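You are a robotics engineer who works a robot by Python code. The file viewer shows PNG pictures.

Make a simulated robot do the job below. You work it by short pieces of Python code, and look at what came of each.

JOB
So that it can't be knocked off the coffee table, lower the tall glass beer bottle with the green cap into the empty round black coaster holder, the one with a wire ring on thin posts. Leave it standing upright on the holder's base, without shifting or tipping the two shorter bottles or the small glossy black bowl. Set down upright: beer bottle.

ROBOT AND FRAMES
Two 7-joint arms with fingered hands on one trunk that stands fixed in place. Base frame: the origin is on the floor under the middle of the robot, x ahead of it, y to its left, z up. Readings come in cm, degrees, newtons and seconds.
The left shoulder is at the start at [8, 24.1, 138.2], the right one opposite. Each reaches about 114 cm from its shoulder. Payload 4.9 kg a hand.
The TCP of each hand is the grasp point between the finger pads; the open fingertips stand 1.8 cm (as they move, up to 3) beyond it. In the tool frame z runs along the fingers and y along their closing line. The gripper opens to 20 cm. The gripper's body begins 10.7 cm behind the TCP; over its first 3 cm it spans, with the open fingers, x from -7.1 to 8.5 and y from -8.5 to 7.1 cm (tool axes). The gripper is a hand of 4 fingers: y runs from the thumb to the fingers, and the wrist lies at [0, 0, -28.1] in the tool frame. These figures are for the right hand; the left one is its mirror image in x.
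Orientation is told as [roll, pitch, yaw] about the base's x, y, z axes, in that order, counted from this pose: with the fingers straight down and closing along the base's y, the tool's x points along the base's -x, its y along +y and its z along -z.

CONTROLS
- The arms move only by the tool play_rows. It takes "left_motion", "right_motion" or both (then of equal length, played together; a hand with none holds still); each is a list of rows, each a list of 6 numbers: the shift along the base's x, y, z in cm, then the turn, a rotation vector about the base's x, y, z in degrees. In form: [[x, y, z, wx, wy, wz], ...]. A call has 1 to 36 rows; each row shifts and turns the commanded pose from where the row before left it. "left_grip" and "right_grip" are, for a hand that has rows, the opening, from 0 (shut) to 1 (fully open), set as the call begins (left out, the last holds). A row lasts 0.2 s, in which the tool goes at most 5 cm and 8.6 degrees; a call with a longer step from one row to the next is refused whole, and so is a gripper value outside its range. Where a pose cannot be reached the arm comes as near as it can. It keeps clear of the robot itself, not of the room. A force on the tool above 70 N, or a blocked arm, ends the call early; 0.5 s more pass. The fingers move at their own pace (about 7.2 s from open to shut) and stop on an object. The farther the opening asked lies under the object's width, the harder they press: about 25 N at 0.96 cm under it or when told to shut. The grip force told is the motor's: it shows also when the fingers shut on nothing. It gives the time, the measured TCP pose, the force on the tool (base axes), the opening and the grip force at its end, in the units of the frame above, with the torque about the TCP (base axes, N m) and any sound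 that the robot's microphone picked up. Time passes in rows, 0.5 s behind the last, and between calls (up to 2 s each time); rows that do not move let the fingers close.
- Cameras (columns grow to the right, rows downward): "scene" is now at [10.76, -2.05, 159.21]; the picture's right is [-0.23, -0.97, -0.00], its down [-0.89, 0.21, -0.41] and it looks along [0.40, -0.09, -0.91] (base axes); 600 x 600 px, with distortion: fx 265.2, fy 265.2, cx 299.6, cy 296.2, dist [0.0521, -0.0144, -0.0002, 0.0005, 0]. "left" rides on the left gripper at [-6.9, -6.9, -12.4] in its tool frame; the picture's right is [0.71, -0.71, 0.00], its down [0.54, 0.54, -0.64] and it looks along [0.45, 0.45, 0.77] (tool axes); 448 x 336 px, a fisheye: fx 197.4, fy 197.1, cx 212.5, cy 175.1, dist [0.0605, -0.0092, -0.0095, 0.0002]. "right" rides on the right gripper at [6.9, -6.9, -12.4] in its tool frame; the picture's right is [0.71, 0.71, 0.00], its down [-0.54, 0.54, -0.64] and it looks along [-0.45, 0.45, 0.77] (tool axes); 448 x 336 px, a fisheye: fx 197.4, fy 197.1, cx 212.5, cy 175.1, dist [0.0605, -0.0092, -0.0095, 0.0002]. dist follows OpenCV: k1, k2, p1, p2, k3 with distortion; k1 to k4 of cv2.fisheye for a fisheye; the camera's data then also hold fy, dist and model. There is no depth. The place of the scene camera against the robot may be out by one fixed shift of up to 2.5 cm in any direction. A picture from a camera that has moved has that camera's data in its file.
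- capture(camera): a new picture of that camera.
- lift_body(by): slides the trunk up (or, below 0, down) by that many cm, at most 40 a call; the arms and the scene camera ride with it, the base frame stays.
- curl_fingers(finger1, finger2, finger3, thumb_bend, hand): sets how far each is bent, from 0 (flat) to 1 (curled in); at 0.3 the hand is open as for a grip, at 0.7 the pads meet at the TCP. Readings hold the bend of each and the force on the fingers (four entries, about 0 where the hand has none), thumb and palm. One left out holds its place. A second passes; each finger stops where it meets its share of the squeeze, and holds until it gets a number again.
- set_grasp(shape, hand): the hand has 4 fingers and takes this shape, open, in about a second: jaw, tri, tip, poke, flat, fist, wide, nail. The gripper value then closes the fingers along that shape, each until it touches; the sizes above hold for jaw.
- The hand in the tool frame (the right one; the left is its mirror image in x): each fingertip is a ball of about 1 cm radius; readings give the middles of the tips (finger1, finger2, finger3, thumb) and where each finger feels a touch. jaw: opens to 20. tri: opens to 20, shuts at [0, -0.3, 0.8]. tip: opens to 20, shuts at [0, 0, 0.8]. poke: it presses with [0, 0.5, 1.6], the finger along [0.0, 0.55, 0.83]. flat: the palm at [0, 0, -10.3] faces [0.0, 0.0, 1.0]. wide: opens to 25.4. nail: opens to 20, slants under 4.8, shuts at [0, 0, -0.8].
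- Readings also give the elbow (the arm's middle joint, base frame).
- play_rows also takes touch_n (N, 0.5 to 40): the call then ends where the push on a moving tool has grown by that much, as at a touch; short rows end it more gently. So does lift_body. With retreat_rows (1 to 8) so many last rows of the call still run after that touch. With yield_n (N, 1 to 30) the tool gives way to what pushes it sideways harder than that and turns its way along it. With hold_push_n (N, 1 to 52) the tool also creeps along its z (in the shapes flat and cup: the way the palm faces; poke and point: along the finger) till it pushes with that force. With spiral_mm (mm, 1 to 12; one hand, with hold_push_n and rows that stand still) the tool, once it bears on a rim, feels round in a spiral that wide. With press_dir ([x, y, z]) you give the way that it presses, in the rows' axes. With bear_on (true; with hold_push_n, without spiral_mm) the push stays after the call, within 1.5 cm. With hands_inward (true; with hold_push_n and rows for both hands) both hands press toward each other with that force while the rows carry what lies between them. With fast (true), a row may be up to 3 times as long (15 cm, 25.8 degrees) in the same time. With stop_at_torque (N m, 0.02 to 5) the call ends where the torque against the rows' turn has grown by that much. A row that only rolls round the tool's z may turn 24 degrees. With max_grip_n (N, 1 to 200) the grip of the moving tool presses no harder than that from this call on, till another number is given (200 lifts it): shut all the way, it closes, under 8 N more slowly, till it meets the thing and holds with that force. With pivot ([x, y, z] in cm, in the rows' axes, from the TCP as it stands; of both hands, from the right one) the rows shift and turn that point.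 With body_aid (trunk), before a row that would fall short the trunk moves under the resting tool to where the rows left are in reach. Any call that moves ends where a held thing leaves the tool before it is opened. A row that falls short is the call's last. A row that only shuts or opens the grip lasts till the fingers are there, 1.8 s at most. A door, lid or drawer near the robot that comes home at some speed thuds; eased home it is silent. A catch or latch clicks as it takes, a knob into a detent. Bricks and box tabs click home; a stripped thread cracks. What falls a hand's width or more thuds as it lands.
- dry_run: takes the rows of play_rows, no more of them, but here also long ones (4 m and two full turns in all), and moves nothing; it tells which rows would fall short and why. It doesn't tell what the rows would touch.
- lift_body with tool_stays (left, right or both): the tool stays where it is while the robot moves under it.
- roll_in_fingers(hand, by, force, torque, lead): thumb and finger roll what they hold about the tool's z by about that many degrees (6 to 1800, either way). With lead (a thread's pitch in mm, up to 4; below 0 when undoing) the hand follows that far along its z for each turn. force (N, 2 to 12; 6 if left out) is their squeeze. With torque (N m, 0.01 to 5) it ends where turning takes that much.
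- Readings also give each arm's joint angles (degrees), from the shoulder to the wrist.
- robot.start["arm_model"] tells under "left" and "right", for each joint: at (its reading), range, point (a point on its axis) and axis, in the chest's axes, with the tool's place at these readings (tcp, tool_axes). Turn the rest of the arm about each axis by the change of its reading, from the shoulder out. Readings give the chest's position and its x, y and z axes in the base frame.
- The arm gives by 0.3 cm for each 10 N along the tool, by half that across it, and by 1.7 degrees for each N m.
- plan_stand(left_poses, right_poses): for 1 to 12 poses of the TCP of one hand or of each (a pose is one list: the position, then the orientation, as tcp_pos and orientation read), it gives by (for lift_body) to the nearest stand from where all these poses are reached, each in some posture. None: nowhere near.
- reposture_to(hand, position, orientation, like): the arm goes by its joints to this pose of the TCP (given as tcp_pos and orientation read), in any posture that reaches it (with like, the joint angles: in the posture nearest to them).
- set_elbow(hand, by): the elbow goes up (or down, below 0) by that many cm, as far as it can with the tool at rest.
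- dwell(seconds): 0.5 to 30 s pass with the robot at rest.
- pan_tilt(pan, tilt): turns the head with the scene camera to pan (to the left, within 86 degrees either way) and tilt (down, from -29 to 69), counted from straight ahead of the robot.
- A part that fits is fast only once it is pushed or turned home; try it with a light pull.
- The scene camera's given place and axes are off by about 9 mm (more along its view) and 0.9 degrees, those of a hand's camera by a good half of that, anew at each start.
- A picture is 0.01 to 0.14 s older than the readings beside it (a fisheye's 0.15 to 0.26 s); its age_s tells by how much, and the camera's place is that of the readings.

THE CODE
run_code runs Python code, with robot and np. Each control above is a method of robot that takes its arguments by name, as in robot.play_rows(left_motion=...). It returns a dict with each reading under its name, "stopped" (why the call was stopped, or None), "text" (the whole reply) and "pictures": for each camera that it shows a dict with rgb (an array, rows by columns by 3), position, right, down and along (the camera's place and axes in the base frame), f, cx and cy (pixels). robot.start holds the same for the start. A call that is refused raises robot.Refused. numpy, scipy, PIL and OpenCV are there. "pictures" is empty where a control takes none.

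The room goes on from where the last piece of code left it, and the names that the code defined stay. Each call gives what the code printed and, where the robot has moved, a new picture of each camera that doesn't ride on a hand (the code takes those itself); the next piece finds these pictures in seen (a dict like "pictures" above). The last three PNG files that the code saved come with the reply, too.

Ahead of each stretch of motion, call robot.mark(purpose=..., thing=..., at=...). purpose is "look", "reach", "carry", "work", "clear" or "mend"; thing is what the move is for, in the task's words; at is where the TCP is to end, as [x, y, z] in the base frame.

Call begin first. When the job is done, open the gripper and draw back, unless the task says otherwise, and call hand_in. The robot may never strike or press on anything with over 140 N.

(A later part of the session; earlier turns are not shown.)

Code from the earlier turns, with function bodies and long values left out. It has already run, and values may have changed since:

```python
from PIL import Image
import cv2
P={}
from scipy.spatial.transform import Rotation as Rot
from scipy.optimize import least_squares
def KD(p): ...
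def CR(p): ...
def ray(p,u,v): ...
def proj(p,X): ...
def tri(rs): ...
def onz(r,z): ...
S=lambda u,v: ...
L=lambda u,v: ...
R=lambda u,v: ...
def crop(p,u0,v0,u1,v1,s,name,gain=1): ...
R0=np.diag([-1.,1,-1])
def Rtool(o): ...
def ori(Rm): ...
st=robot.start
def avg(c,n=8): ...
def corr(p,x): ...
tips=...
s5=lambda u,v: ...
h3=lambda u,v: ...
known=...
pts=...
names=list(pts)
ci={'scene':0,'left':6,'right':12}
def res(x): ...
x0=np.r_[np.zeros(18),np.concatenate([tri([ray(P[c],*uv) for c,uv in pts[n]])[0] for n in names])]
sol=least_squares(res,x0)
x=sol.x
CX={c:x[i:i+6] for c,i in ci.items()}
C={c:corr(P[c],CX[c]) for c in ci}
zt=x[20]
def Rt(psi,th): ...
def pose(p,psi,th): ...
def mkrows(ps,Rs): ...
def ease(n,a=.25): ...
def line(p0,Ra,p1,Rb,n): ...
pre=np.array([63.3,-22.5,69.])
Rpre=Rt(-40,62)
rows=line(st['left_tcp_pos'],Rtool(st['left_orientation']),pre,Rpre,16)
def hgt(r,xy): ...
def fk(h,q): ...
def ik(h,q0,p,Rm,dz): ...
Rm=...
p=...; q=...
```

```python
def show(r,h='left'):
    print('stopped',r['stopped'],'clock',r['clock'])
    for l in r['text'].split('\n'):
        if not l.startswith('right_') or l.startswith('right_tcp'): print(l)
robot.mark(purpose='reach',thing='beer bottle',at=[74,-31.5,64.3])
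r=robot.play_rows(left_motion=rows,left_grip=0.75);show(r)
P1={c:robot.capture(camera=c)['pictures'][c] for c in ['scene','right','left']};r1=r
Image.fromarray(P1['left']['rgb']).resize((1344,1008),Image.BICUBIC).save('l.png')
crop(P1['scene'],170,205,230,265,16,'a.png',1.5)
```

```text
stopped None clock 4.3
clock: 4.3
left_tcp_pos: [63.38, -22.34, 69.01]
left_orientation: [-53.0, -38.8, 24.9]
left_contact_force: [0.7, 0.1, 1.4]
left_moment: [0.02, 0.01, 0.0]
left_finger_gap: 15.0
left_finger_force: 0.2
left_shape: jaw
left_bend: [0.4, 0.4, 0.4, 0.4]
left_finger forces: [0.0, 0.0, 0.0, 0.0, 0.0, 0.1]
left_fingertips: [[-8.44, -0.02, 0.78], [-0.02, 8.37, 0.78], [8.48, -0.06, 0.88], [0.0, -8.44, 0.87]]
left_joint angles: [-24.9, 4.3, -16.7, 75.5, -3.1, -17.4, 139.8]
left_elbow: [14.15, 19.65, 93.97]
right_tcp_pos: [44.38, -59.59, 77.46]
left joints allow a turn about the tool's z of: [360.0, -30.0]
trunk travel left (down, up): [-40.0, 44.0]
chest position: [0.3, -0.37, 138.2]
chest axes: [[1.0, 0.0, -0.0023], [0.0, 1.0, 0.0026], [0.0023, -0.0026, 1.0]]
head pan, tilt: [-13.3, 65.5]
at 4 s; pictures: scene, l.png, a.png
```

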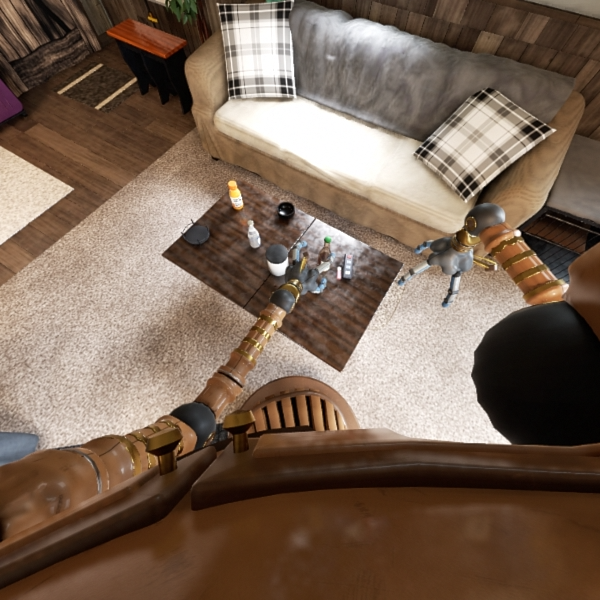

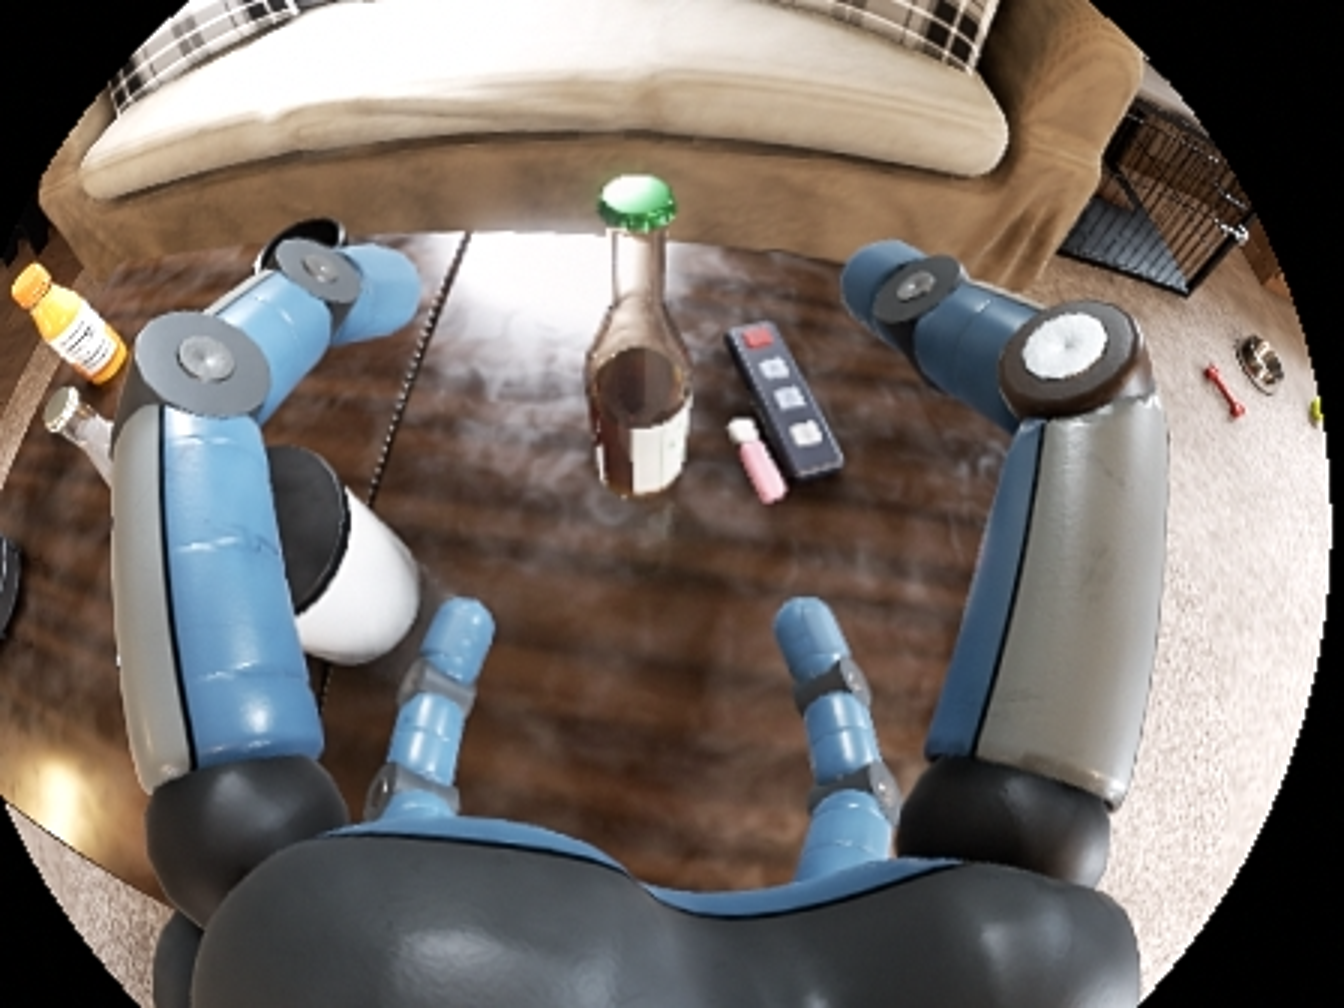

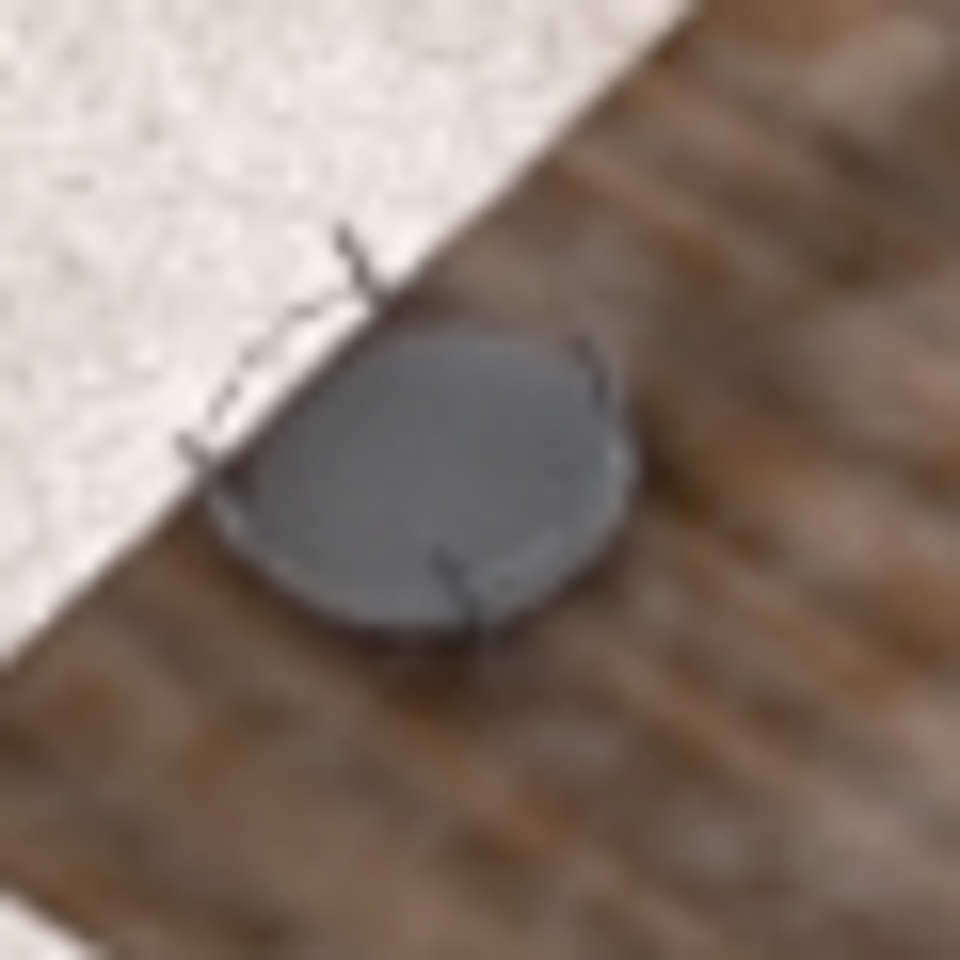

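```python
r=robot.lift_body(by=-30,tool_stays='both');show(r);print(r['right_joint angles'],r['right_elbow'])
P2={c:robot.capture(camera=c)['pictures'][c] for c in ['scene','right','left']};r2=r
crop(P2['left'],160,50,290,180,8,'l.png')
crop(P2['right'],155,165,275,285,9,'r.png')
crop(P2['scene'],110,120,400,330,5,'a.png',1.2)
```

```text
stopped None clock 9.2
clock: 9.2
left_tcp_pos: [63.38, -22.48, 69.15]
left_orientation: [-53.0, -38.8, 24.9]
left_contact_force: [0.2, -0.1, -1.0]
left_moment: [-0.03, 0.0, -0.02]
left_finger_gap: 15.0
left_finger_force: 0.2
left_shape: jaw
left_bend: [0.4, 0.4, 0.4, 0.4]
left_finger forces: [0.1, 0.0, 0.1, 0.0, 0.0, 0.1]
left_fingertips: [[-8.44, -0.02, 0.78], [-0.02, 8.37, 0.78], [8.48, -0.06, 0.88], [0.0, -8.44, 0.87]]
left_joint angles: [-25.6, 7.5, -15.8, 113.9, -0.3, -59.0, 137.5]
left_elbow: [16.29, 18.75, 64.77]
right_tcp_pos: [44.38, -59.6, 77.54]
trunk travel left (down, up): [-10.0, 74.0]
chest position: [0.28, -0.32, 108.42]
chest axes: [[1.0, 0.0, -0.0025], [0.0, 1.0, 0.0029], [0.0025, -0.0029, 1.0]]
head pan, tilt: [-13.3, 65.5]
[-81.3, -66.5, 102.8, 119.4, 74.5, -111.9, -75.0] [5.91, -65.74, 91.44]
at 9 s; pictures: scene, l.png, r.png, a.png
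```

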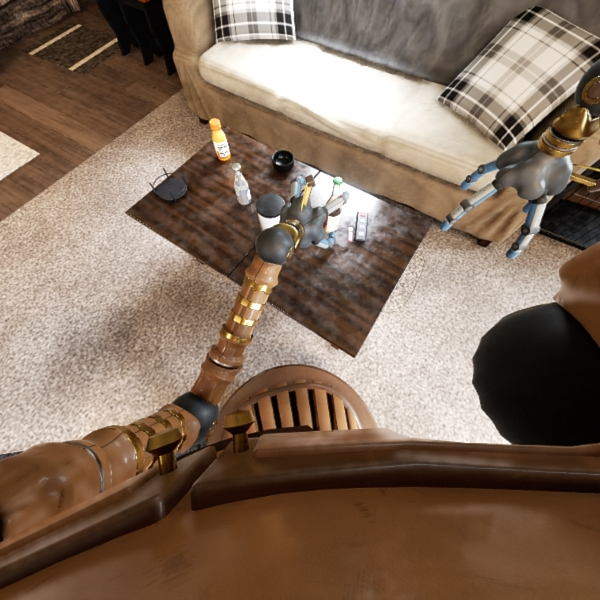

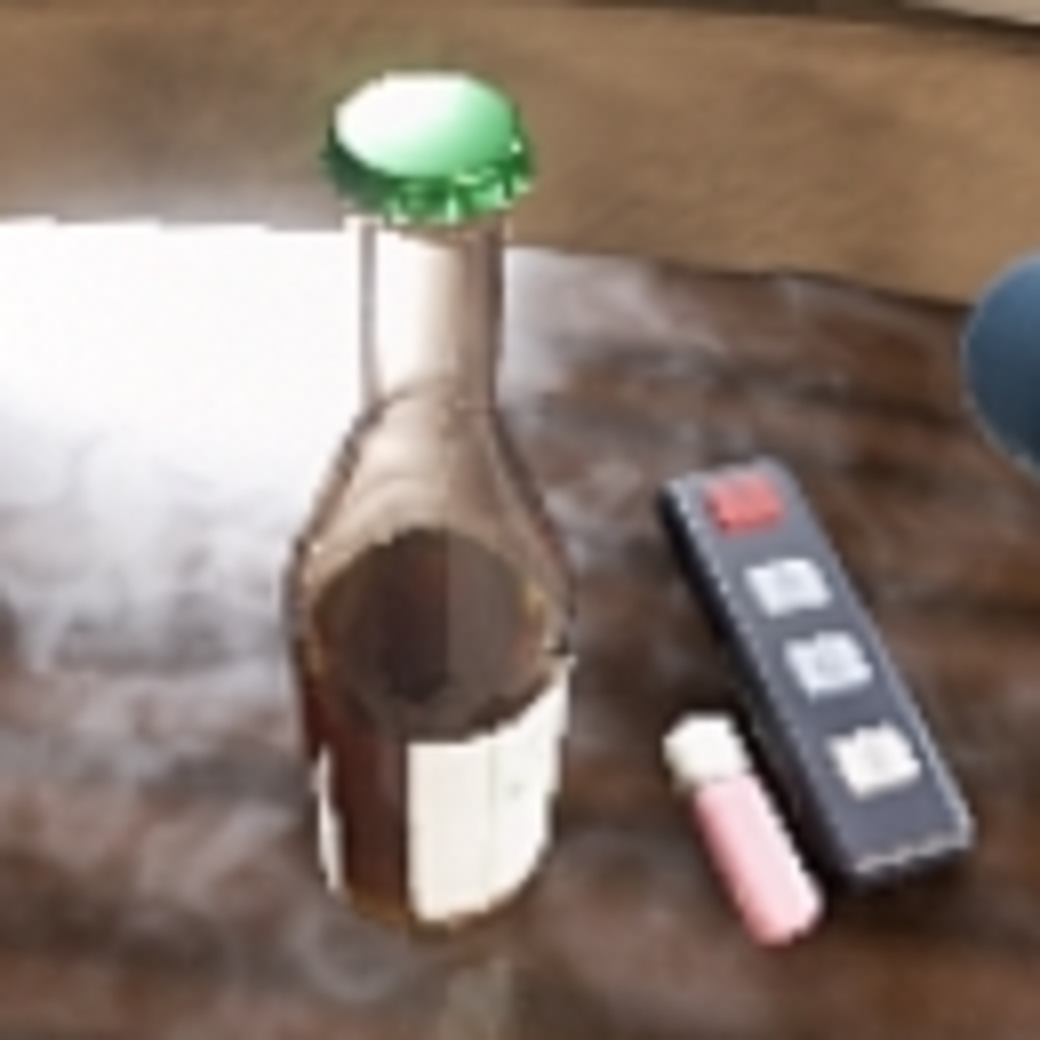

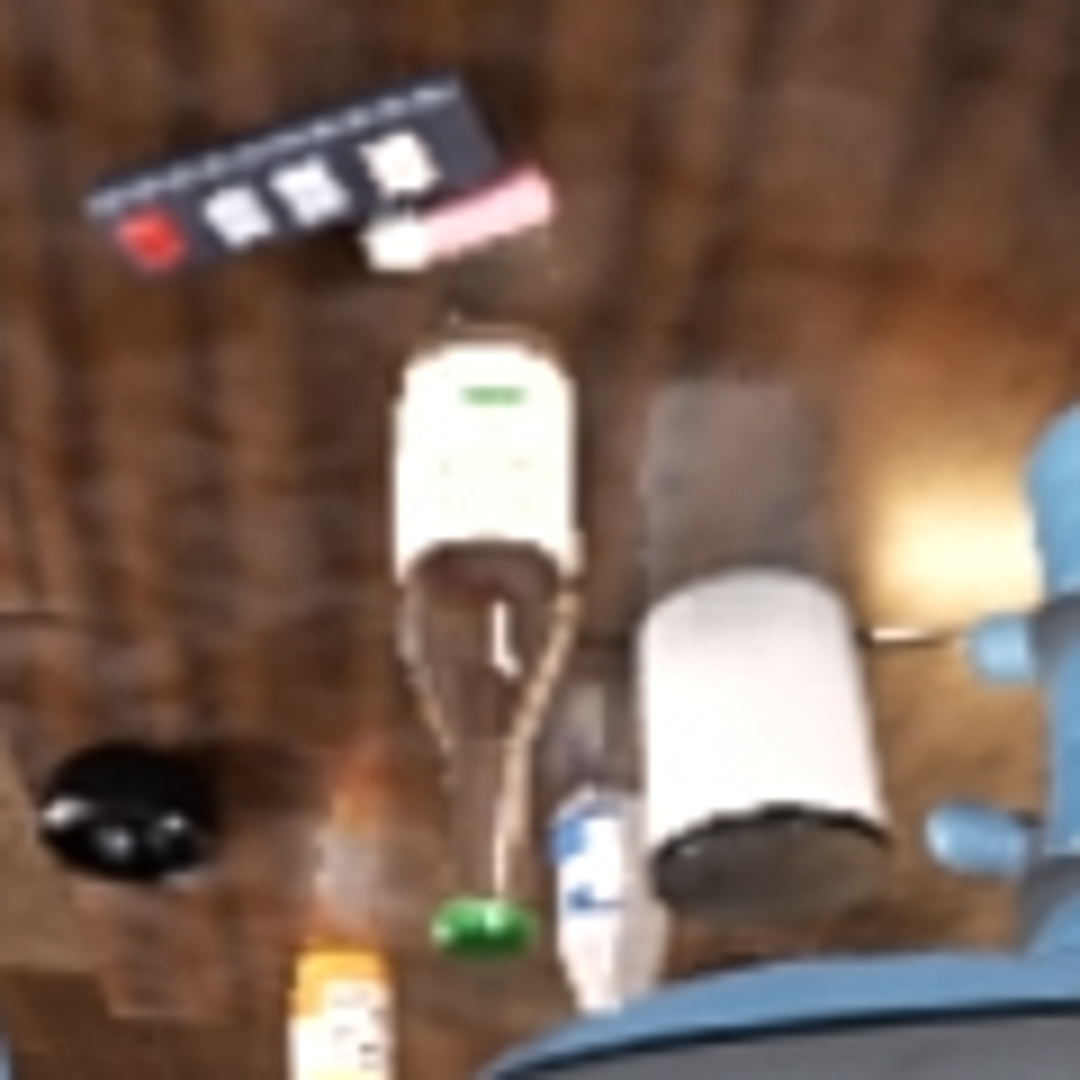

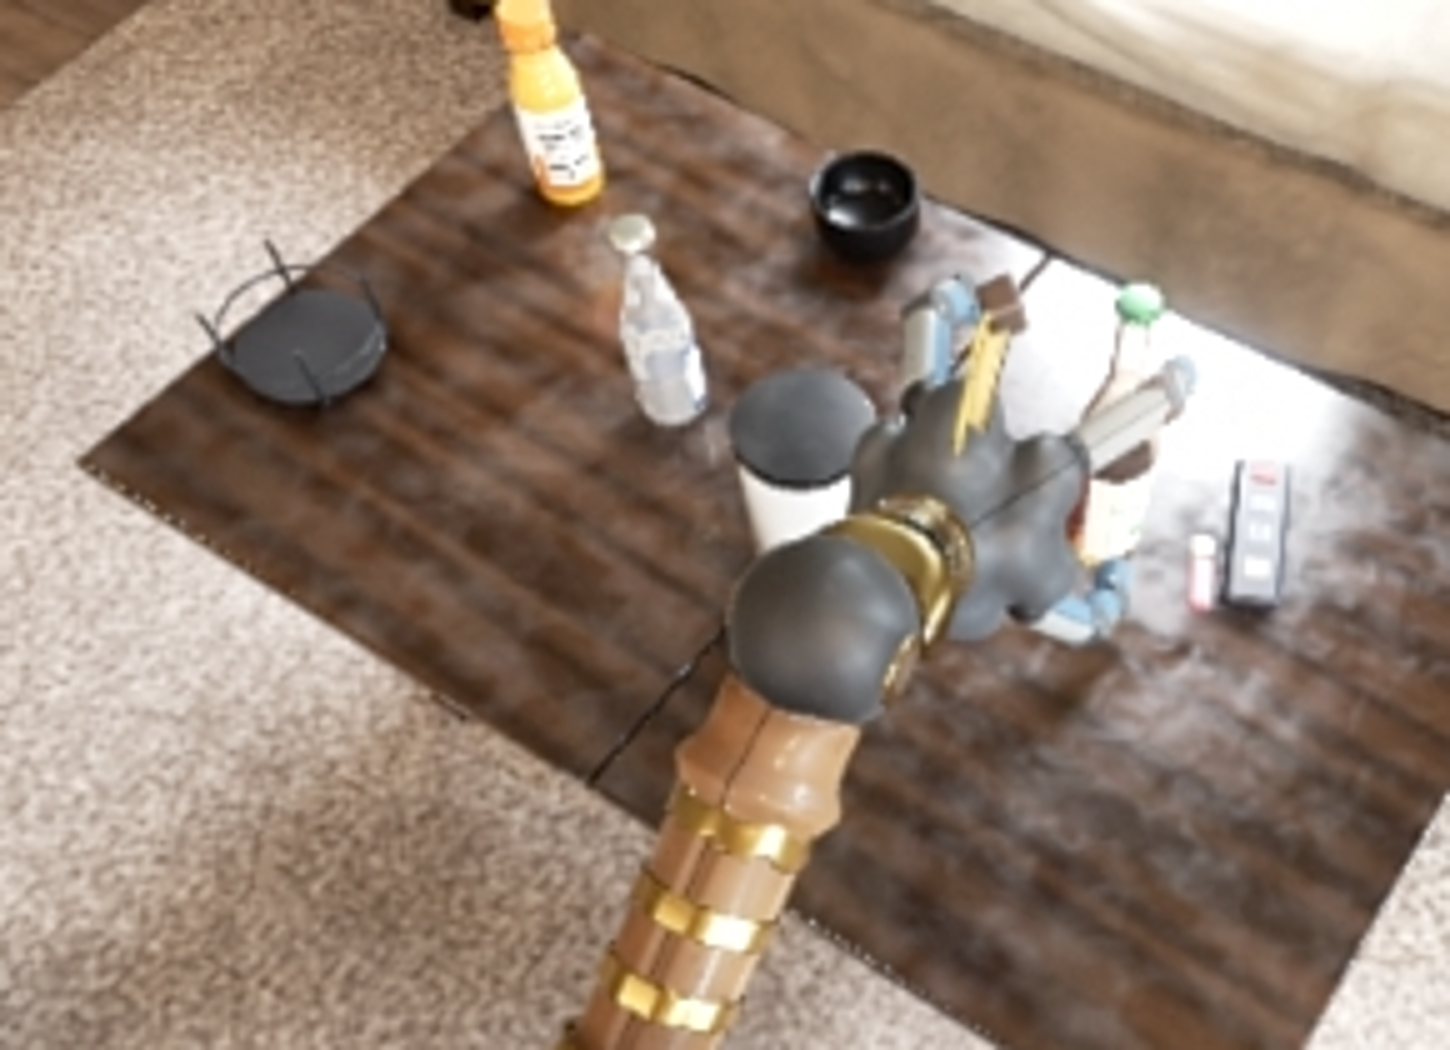

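```python
cc=lambda u0,v0,s:(lambda u,v:(u0+(u+.5)/s-.5,v0+(v+.5)/s-.5))
l2=cc(160,50,8);rr2=cc(155,165,9);s2=cc(110,120,5);s1=cc(170,205,16)
V={'s0':('scene',P['scene']),'l0':('left',P['left']),'r0':('right',P['right']),'s1':('scene',P1['scene']),'l1':('left',P1['left']),'s2':('scene',P2['scene']),'l2':('left',P2['left']),'r2':('right',P2['right'])}
K=[(c[0]+'0',X,uv) for c,X,uv in known]
O={n:[(c[0]+'0',uv) for c,uv in v] for n,v in pts.items()}
O['cap']+=[('l2',l2(430,142)),('r2',rr2(484,930)),('s2',s2(1139,302))]
O['red']+=[('l2',l2(745,495)),('r2',rr2(151,242)),('s2',s2(1263,476))]
O['btn']=[('l2',l2(875,757)),('r2',rr2(400,165)),('s2',s2(1256,567)),('s0',cc(300,225,16)(765,760))]
O['seam']+=[('s2',s2(590,783))]
O['smallcap']=[('s2',s2(632,231)),('s0',s5(503,362)),('l1',h3(60,408))]
O['c3']=[('s2',s2(78,461)),('l0',h3(87,187))]
O['seam2']=[('s2',s2(1052,255)),('l1',h3(468,231)),('s0',s5(829,340))]
O['p1']=[('s2',s2(268,241)),('s1',s1(340,230))]
O['p2']=[('s2',s2(197,315)),('s1',s1(180,435))]
O['p3']=[('s2',s2(299,355)),('s1',s1(437,550))]
O['p4']=[('s2',s2(363,278)),('s1',s1(582,340))]
def bundle(flat=('seam','c1','c2','c3','seam2')):
    names=list(O)
    def res(x):
        Cs={k:corr(p,x[ci[c]:ci[c]+6]) for k,(c,p) in V.items()};r=[]
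        for c,X,uv in K: r+=list((proj(Cs[c],X)[0]-uv)/1.0)
        X=dict(zip(names,x[18:].reshape(-1,3)))
        for n in names:
            for c,uv in O[n]: r+=list((proj(Cs[c],X[n])[0]-uv)/0.6)
        r+=[(X[flat[0]][2]-X[n][2])/.15 for n in flat[1:]]
        r+=[(X['p1'][2]-X[n][2])/.1 for n in ['p2','p3','p4']]
        r+=list(x[:18]/np.array([1.5]*3+[.6]*3+([.35]*3+[.4]*3)*2))
        return np.array(r)
    x0=np.r_[x[:18],np.concatenate([tri([ray(corr(V[c][1],CX[V[c][0]]),*uv) for c,uv in O[n]])[0] for n in names])]
    s=least_squares(res,x0,loss='soft_l1');print(s.x[:18].reshape(3,6),np.abs(s.fun).max(),s.fun.std())
    return {c:s.x[i:i+6] for c,i in ci.items()},dict(zip(names,s.x[18:].reshape(-1,3)))
CX,X=bundle()
for n in X:print(n,X[n])
print('holder',np.mean([X['p%d'%i] for i in (1,2,3,4)],0))
cl=corr(P2['left'],CX['left']);b=X['cap'][:2]
for y,u0,u1 in [(122,335,518),(160,322,537),(240,360,505),(400,364,497),(480,325,535),(580,284,573),(650,292,574),(850,318,550)]:
    A=hgt(ray(cl,*l2(u0,y)),b);B=hgt(ray(cl,*l2(u1,y)),b);print((A+B)/2,np.linalg.norm(A-B)/2)
print('base front',hgt(ray(cl,*l2(435,938)),b-3.0*np.array([.766,-.643])))
```

```text
[[ 1.43 -0.59 -0.24  0.1   0.57 -0.05]
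 [ 0.12  0.12 -0.05 -0.04 -0.09  0.38]
 [ 0.14 -0.05 -0.3  -0.13  0.11  0.14]] 1.6316447283680684 0.4440059604064548
seam [61.42 10.22 45.61]
c1 [ 23.62 -25.23  45.61]
c2 [ 66.37 -70.82  45.6 ]
cap [ 73.62 -31.41  68.54]
red [ 75.73 -45.34  47.75]
bowl [111.49 -20.91  48.13]
jar [78.86 -9.93 57.71]
btn [ 67.16 -41.69  47.74]
smallcap [94.86 -1.17 62.3 ]
c3 [99.28 45.38 45.6 ]
seam2 [104.72 -35.69  45.61]
p1 [112.06  27.48  52.34]
p2 [105.13  32.95  52.34]
p3 [99.3  25.69 52.34]
p4 [106.35  20.54  52.34]
holder [105.71  26.67  52.34]
[ 73.57 -31.33  68.98] 1.3436906791956307
[ 73.51 -31.34  68.29] 1.6122847715309925
[ 73.53 -31.41  66.61] 1.1471688474305972
[ 73.55 -31.38  62.88] 1.1768084066325843
[ 73.46 -31.29  60.85] 1.9661897817517238
[ 73.3  -31.11  58.06] 2.913241837732888
[ 73.22 -31.16  55.62] 3.0285400941802196
[ 73.18 -31.17  46.35] 3.095907813445445
base front [ 71.25 -29.56  46.18]
at 9 s; pictures: none, as the robot has not moved
```

```python
TH=80;Rg=Rt(-40,TH);neck=np.array([73.6,-31.38,64.8]);g=neck-0.75*Rg[:,2]
rows=line(pre,Rpre,g,Rg,10)
print(robot.dry_run(left_motion=rows+mkrows([g,g+[0,0,22],np.array([105,26.7,87]),np.array([105,26.7,65])],[Rg,Rg,Rt(2,TH),Rt(2,TH)]))['text'])
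robot.mark(purpose='reach',thing='beer bottle',at=[float(v) for v in g])
r=robot.play_rows(left_motion=rows,left_grip=0.52);show(r)
P3={c:robot.capture(camera=c)['pictures'][c] for c in ['right','left']};r3=r
T=np.array(r['left_tcp_pos'])+np.array(r['left_fingertips'])@Rtool(r['left_orientation']).T;print(T,T.mean(0))
def overlay(p,c,XX,box,s,name,gain=1):
    u0,v0,u1,v1=box
    im=np.clip(255*(p['rgb'][v0:v1,u0:u1]/255.)**(1/gain),0,255).astype(np.uint8)
    im=np.array(Image.fromarray(im).resize(((u1-u0)*s,(v1-v0)*s),Image.BICUBIC))
    for u,v in proj(corr(p,CX[c]),np.array(XX)): cv2.circle(im,(int((u-u0+.5)*s),int((v-v0+.5)*s)),3,(255,0,0),-1)
    Image.fromarray(im).save(name)
XX=list(T)+[X['cap'],neck]
overlay(P3['left'],'left',XX,(0,0,448,336),3,'l.png');overlay(P3['right'],'right',XX,(160,180,280,300),9,'r.png')
```

```text
every row is in reach
left fingertips at the last pose, as now bent (base frame): [[106.6, 32.7, 70.9], [104.5, 32.7, 59.1], [105.1, 20.7, 59.1], [107.0, 20.9, 70.9]]
stopped None clock 11.5
clock: 11.5
left_tcp_pos: [73.12, -30.94, 65.15]
left_orientation: [-76.1, -44.1, 40.4]
left_contact_force: [0.9, -0.2, -0.1]
left_moment: [-0.01, -0.01, 0.05]
left_finger_gap: 10.46
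left_finger_force: 0.0
left_shape: jaw
left_bend: [0.49, 0.49, 0.49, 0.49]
left_finger forces: [0.0, 0.1, 0.0, 0.0, 0.0, 0.0]
left_fingertips: [[-6.24, 0.02, 0.77], [0.02, 6.25, 0.76], [6.07, 0.01, 0.82], [-0.02, -6.14, 0.8]]
left_joint angles: [-29.5, 15.9, -13.9, 85.3, -6.8, -20.9, 145.6]
left_elbow: [21.5, 15.38, 66.55]
right_tcp_pos: [44.38, -59.6, 77.49]
left joints allow a turn about the tool's z of: [360.0, -180.0]
trunk travel left (down, up): [-10.0, 74.0]
chest position: [0.31, -0.33, 108.42]
chest axes: [[1.0, 0.0, -0.0028], [0.0, 1.0, 0.0031], [0.0028, -0.0031, 1.0]]
head pan, tilt: [-13.3, 65.5]
[[ 77.12 -28.51  69.35]
 [ 75.93 -27.55  60.65]
 [ 70.42 -34.28  60.78]
 [ 71.53 -35.25  69.31]] [ 73.75 -31.4   65.02]
at 12 s; pictures: scene, l.png, r.png
```

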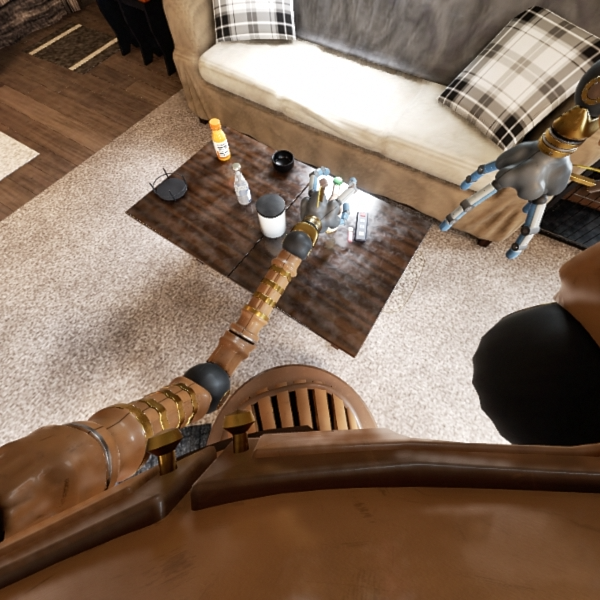

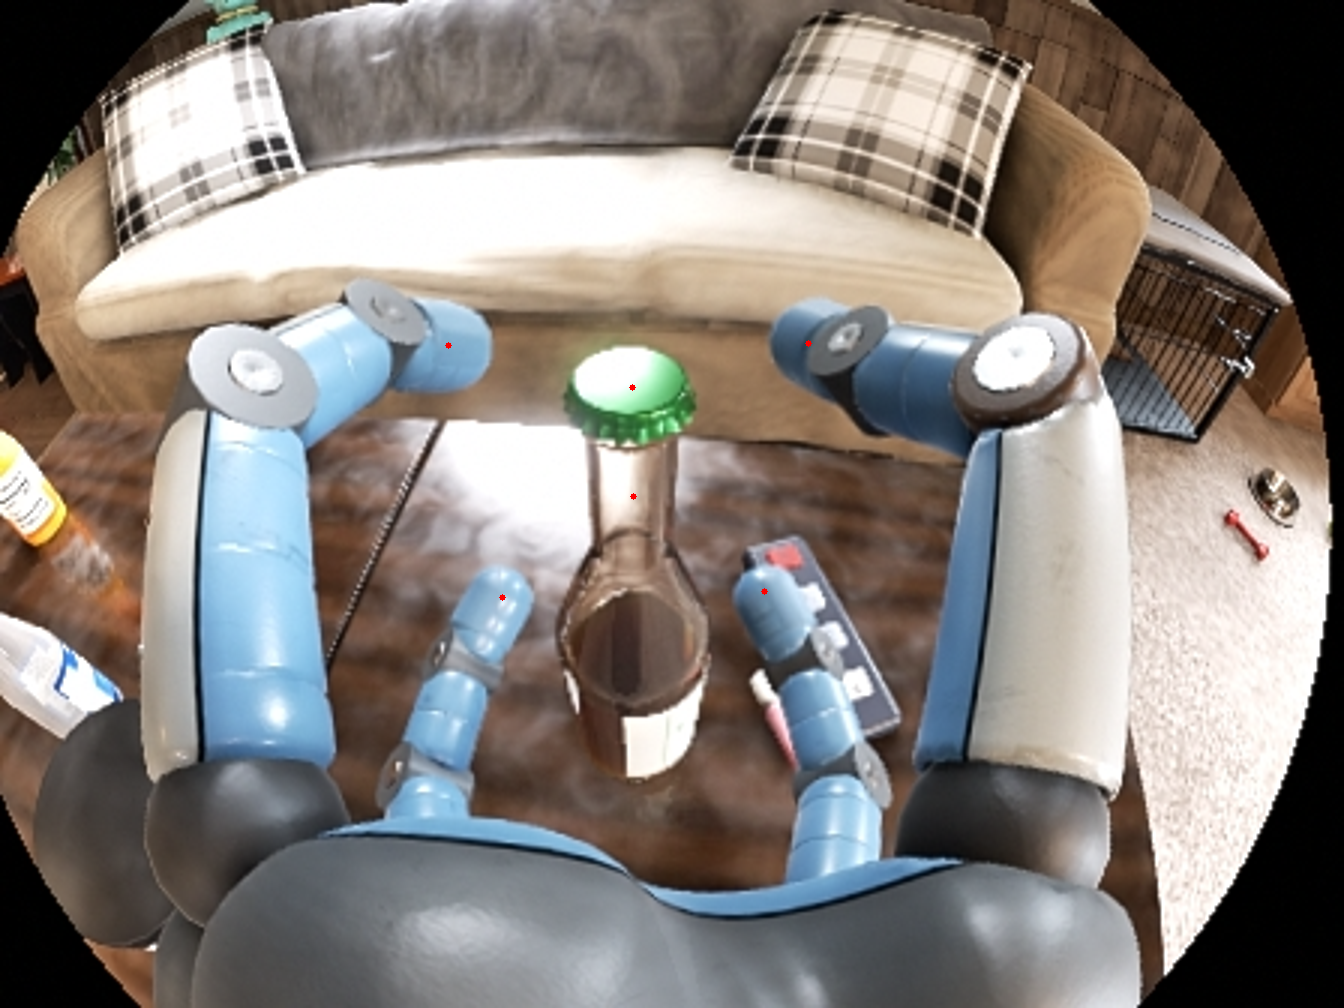

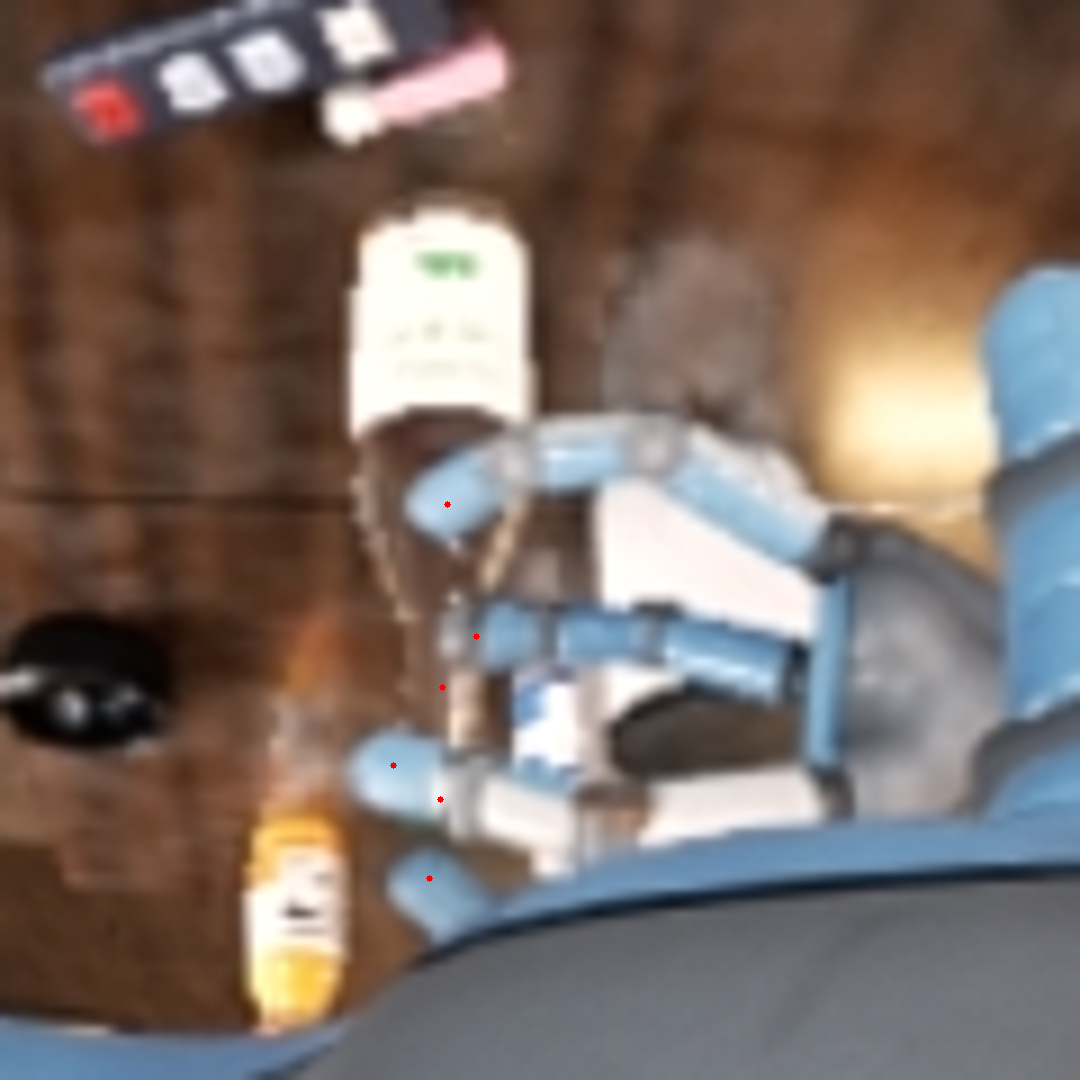

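```python
g=g+[0,0,-.35]
r=robot.play_rows(left_motion=[[0,0,-.175,0,0,0]]*2+[[0]*6]*12,left_grip=0,max_grip_n=25);show(r)
P4={c:robot.capture(camera=c)['pictures'][c] for c in ['right','left']};r4=r
T=np.array(r['left_tcp_pos'])+np.array(r['left_fingertips'])@Rtool(r['left_orientation']).T;print(T,T.mean(0))
XX=list(T)+[X['cap'],neck]
overlay(P4['left'],'left',XX,(0,0,448,336),3,'l.png');overlay(P4['right'],'right',XX,(160,180,280,300),9,'r.png')
```

```text
stopped None clock 14.9
clock: 14.9
left_tcp_pos: [73.05, -30.94, 64.56]
left_orientation: [-75.7, -44.1, 40.3]
left_contact_force: [1.4, 0.1, 0.0]
left_mean force: [-0.13, 0.09, -0.06]
left_moment: [0.12, -0.04, 0.1]
left_finger_gap: 3.39
left_finger_force: 25.5
left_shape: jaw
left_bend: [0.66, 0.66, 0.67, 0.63]
left_finger forces: [13.9, 16.3, 15.6, 0.0, 12.9, 0.0]
left_fingertips: [[-2.29, 0.45, 0.48], [-0.68, 2.17, 0.63], [1.85, -0.6, 0.62], [0.05, -2.27, 0.59]]
left_touch: [[-1.72, 0.07, 0.27], [-0.21, 1.66, 0.53], [1.45, -0.17, 0.42], [-0.4, -1.83, 0.29]]
left_joint angles: [-29.7, 15.8, -13.7, 84.9, -7.0, -20.5, 145.8]
left_elbow: [21.48, 15.13, 66.36]
right_tcp_pos: [44.39, -59.61, 77.47]
left joints allow a turn about the tool's z of: [360.0, -180.0]
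trunk travel left (down, up): [-10.0, 74.0]
chest position: [0.33, -0.34, 108.42]
chest axes: [[1.0, 0.0, -0.0029], [0.0, 1.0, 0.0032], [0.0029, -0.0032, 1.0]]
head pan, tilt: [-13.3, 65.5]
[[ 74.83 -29.9   65.76]
 [ 74.67 -29.66  63.41]
 [ 72.29 -32.56  63.58]
 [ 72.66 -32.75  66.  ]] [ 73.61 -31.22  64.69]
at 15 s; pictures: scene, l.png, r.png
```

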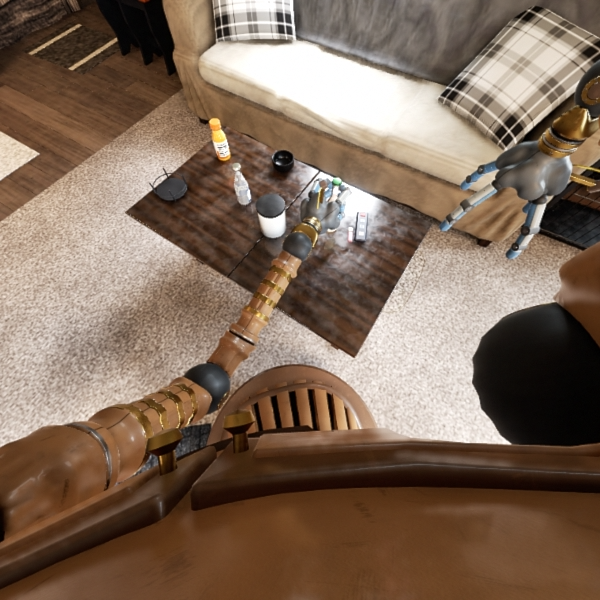

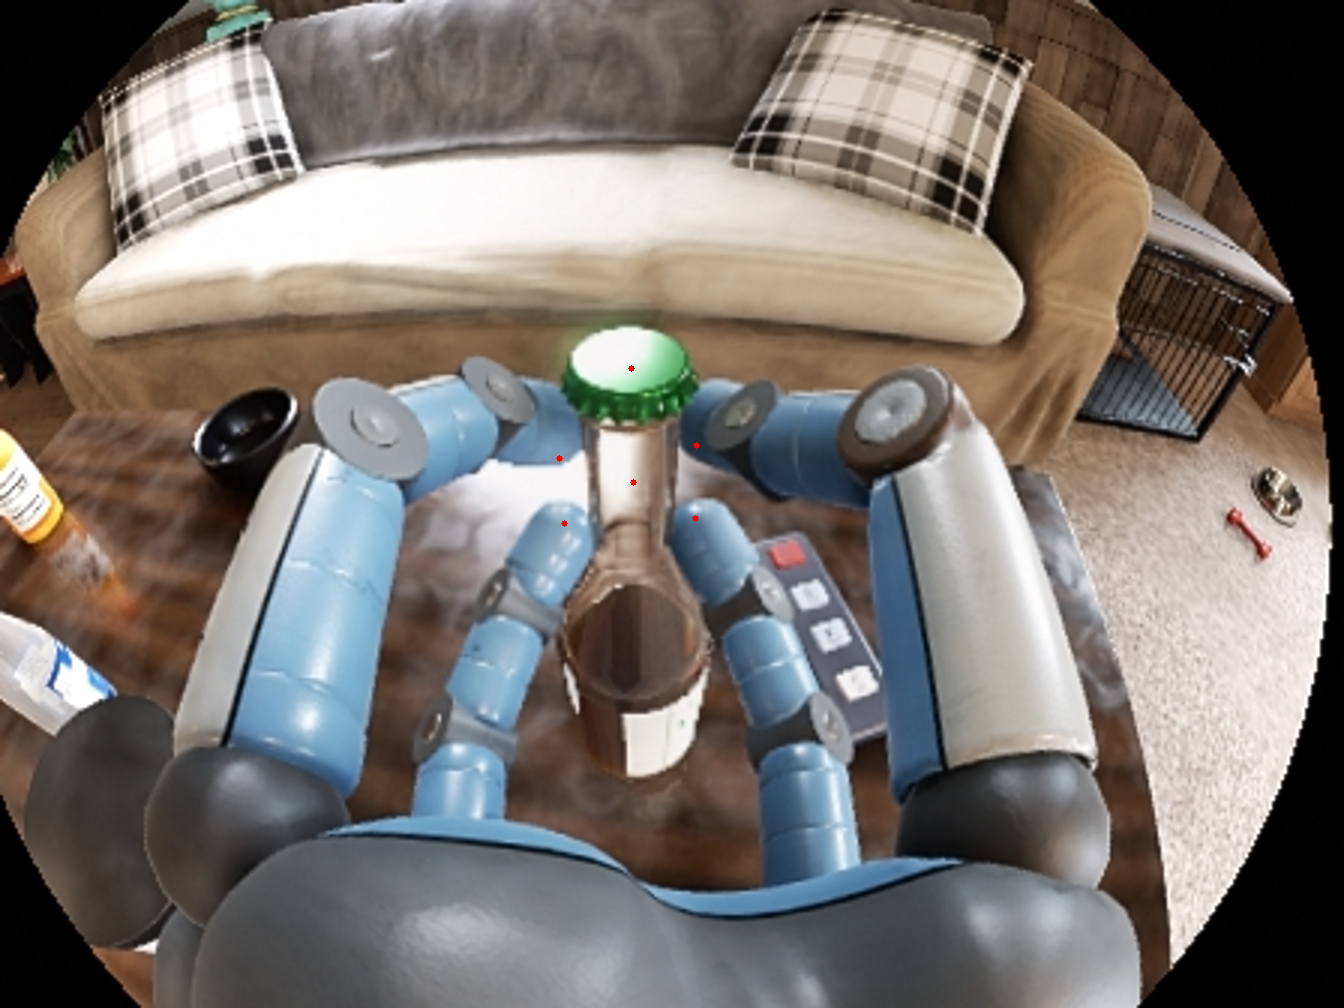

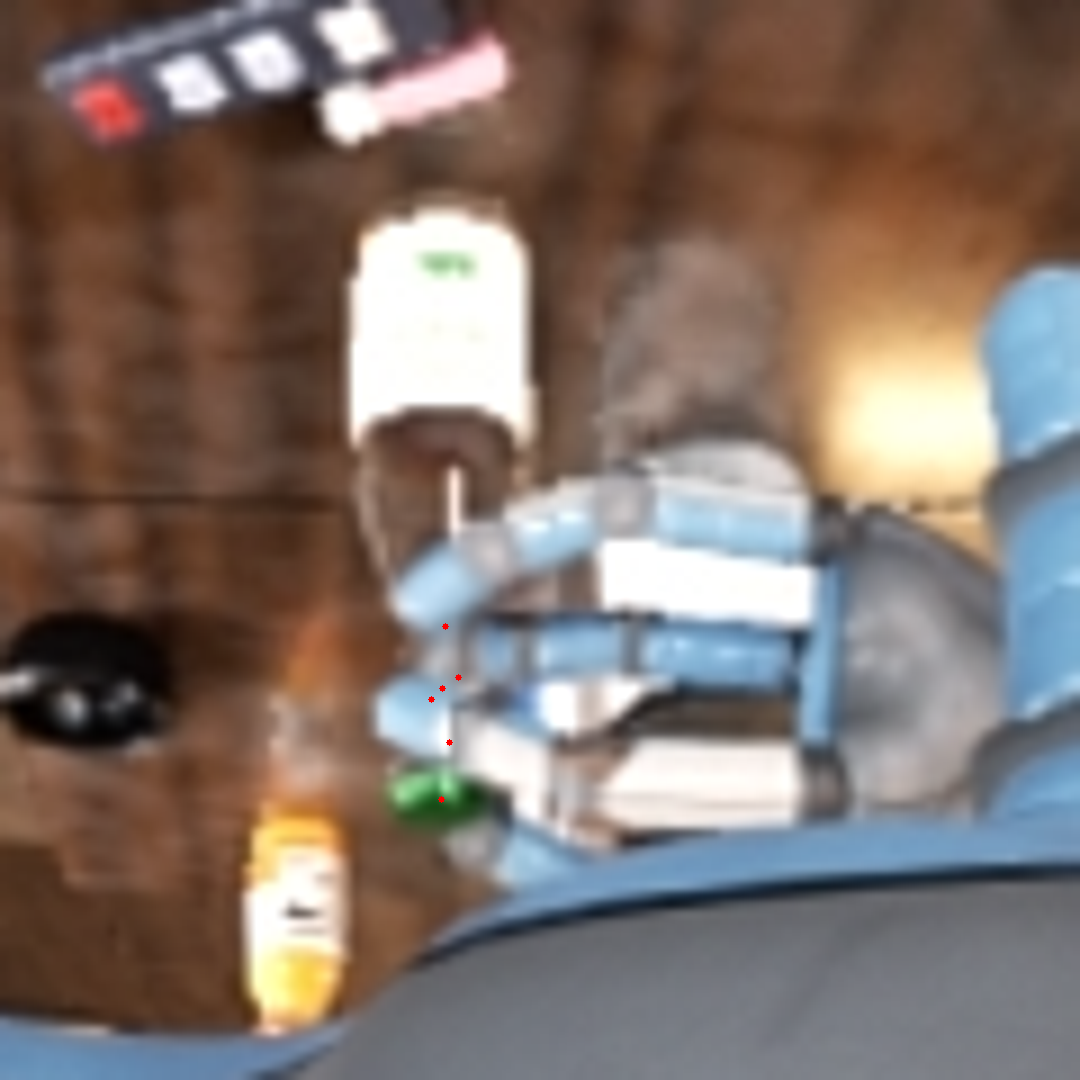

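```python
robot.mark(purpose='carry',thing='beer bottle',at=[105,26.7,65.3])
p5=g+[0,0,6]
r=robot.play_rows(left_motion=line(g,Rg,p5,Rg,6));show(r)
P5={c:robot.capture(camera=c)['pictures'][c] for c in ['right','left']};r5=r
def tool2base(r,Xt): return np.array(r['left_tcp_pos'])+np.array(Xt)@Rtool(r['left_orientation']).T
def base2tool(r,Xb): return (np.array(Xb)-np.array(r['left_tcp_pos']))@Rtool(r['left_orientation'])
circ=lambda c,rad,n=16:np.array([np.array(c)+rad*np.array([np.cos(a),np.sin(a),0]) for a in np.arange(n)*2*np.pi/n])
BT=base2tool(r4,np.r_[[X['cap']],[[73.6,-31.4,45.6]],circ([73.6,-31.4,46],3.05)])
overlay(P5['left'],'left',tool2base(r,BT),(0,0,448,336),3,'l.png');overlay(P5['right'],'right',tool2base(r,BT),(160,180,280,300),9,'r.png')
```

```text
stopped stopped in row 2 (left hand): the held thing left the tool; the commanded pose is now the measured one clock 15.5
clock: 15.5
left_tcp_pos: [72.97, -30.91, 65.39]
left_orientation: [-75.9, -44.2, 40.2]
left_contact_force: [-0.3, -0.6, -0.1]
left_moment: [0.01, 0.03, -0.01]
left_finger_gap: 2.11
left_finger_force: 0.1
left_shape: jaw
left_bend: [0.68, 0.68, 0.69, 0.65]
left_finger forces: [0.0, 0.0, 0.0, 0.1, 0.0, 0.2]
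left_fingertips: [[-1.69, 0.0, 0.58], [-0.07, 1.54, 0.75], [1.48, -0.06, 0.58], [-0.04, -1.96, 0.66]]
left_joint angles: [-29.7, 15.9, -13.7, 85.8, -6.8, -21.4, 145.6]
left_elbow: [21.42, 15.02, 66.63]
right_tcp_pos: [44.38, -59.6, 77.48]
left joints allow a turn about the tool's z of: [360.0, -180.0]
trunk travel left (down, up): [-10.3, 73.7]
chest position: [0.3, -0.34, 108.42]
chest axes: [[1.0, 0.0, -0.0027], [0.0, 1.0, 0.0031], [0.0027, -0.0031, 1.0]]
head pan, tilt: [-13.3, 65.5]
stopped in row 2 (left hand): the held thing left the tool; the commanded pose is now the measured one
at 16 s; pictures: scene, l.png, r.png
```

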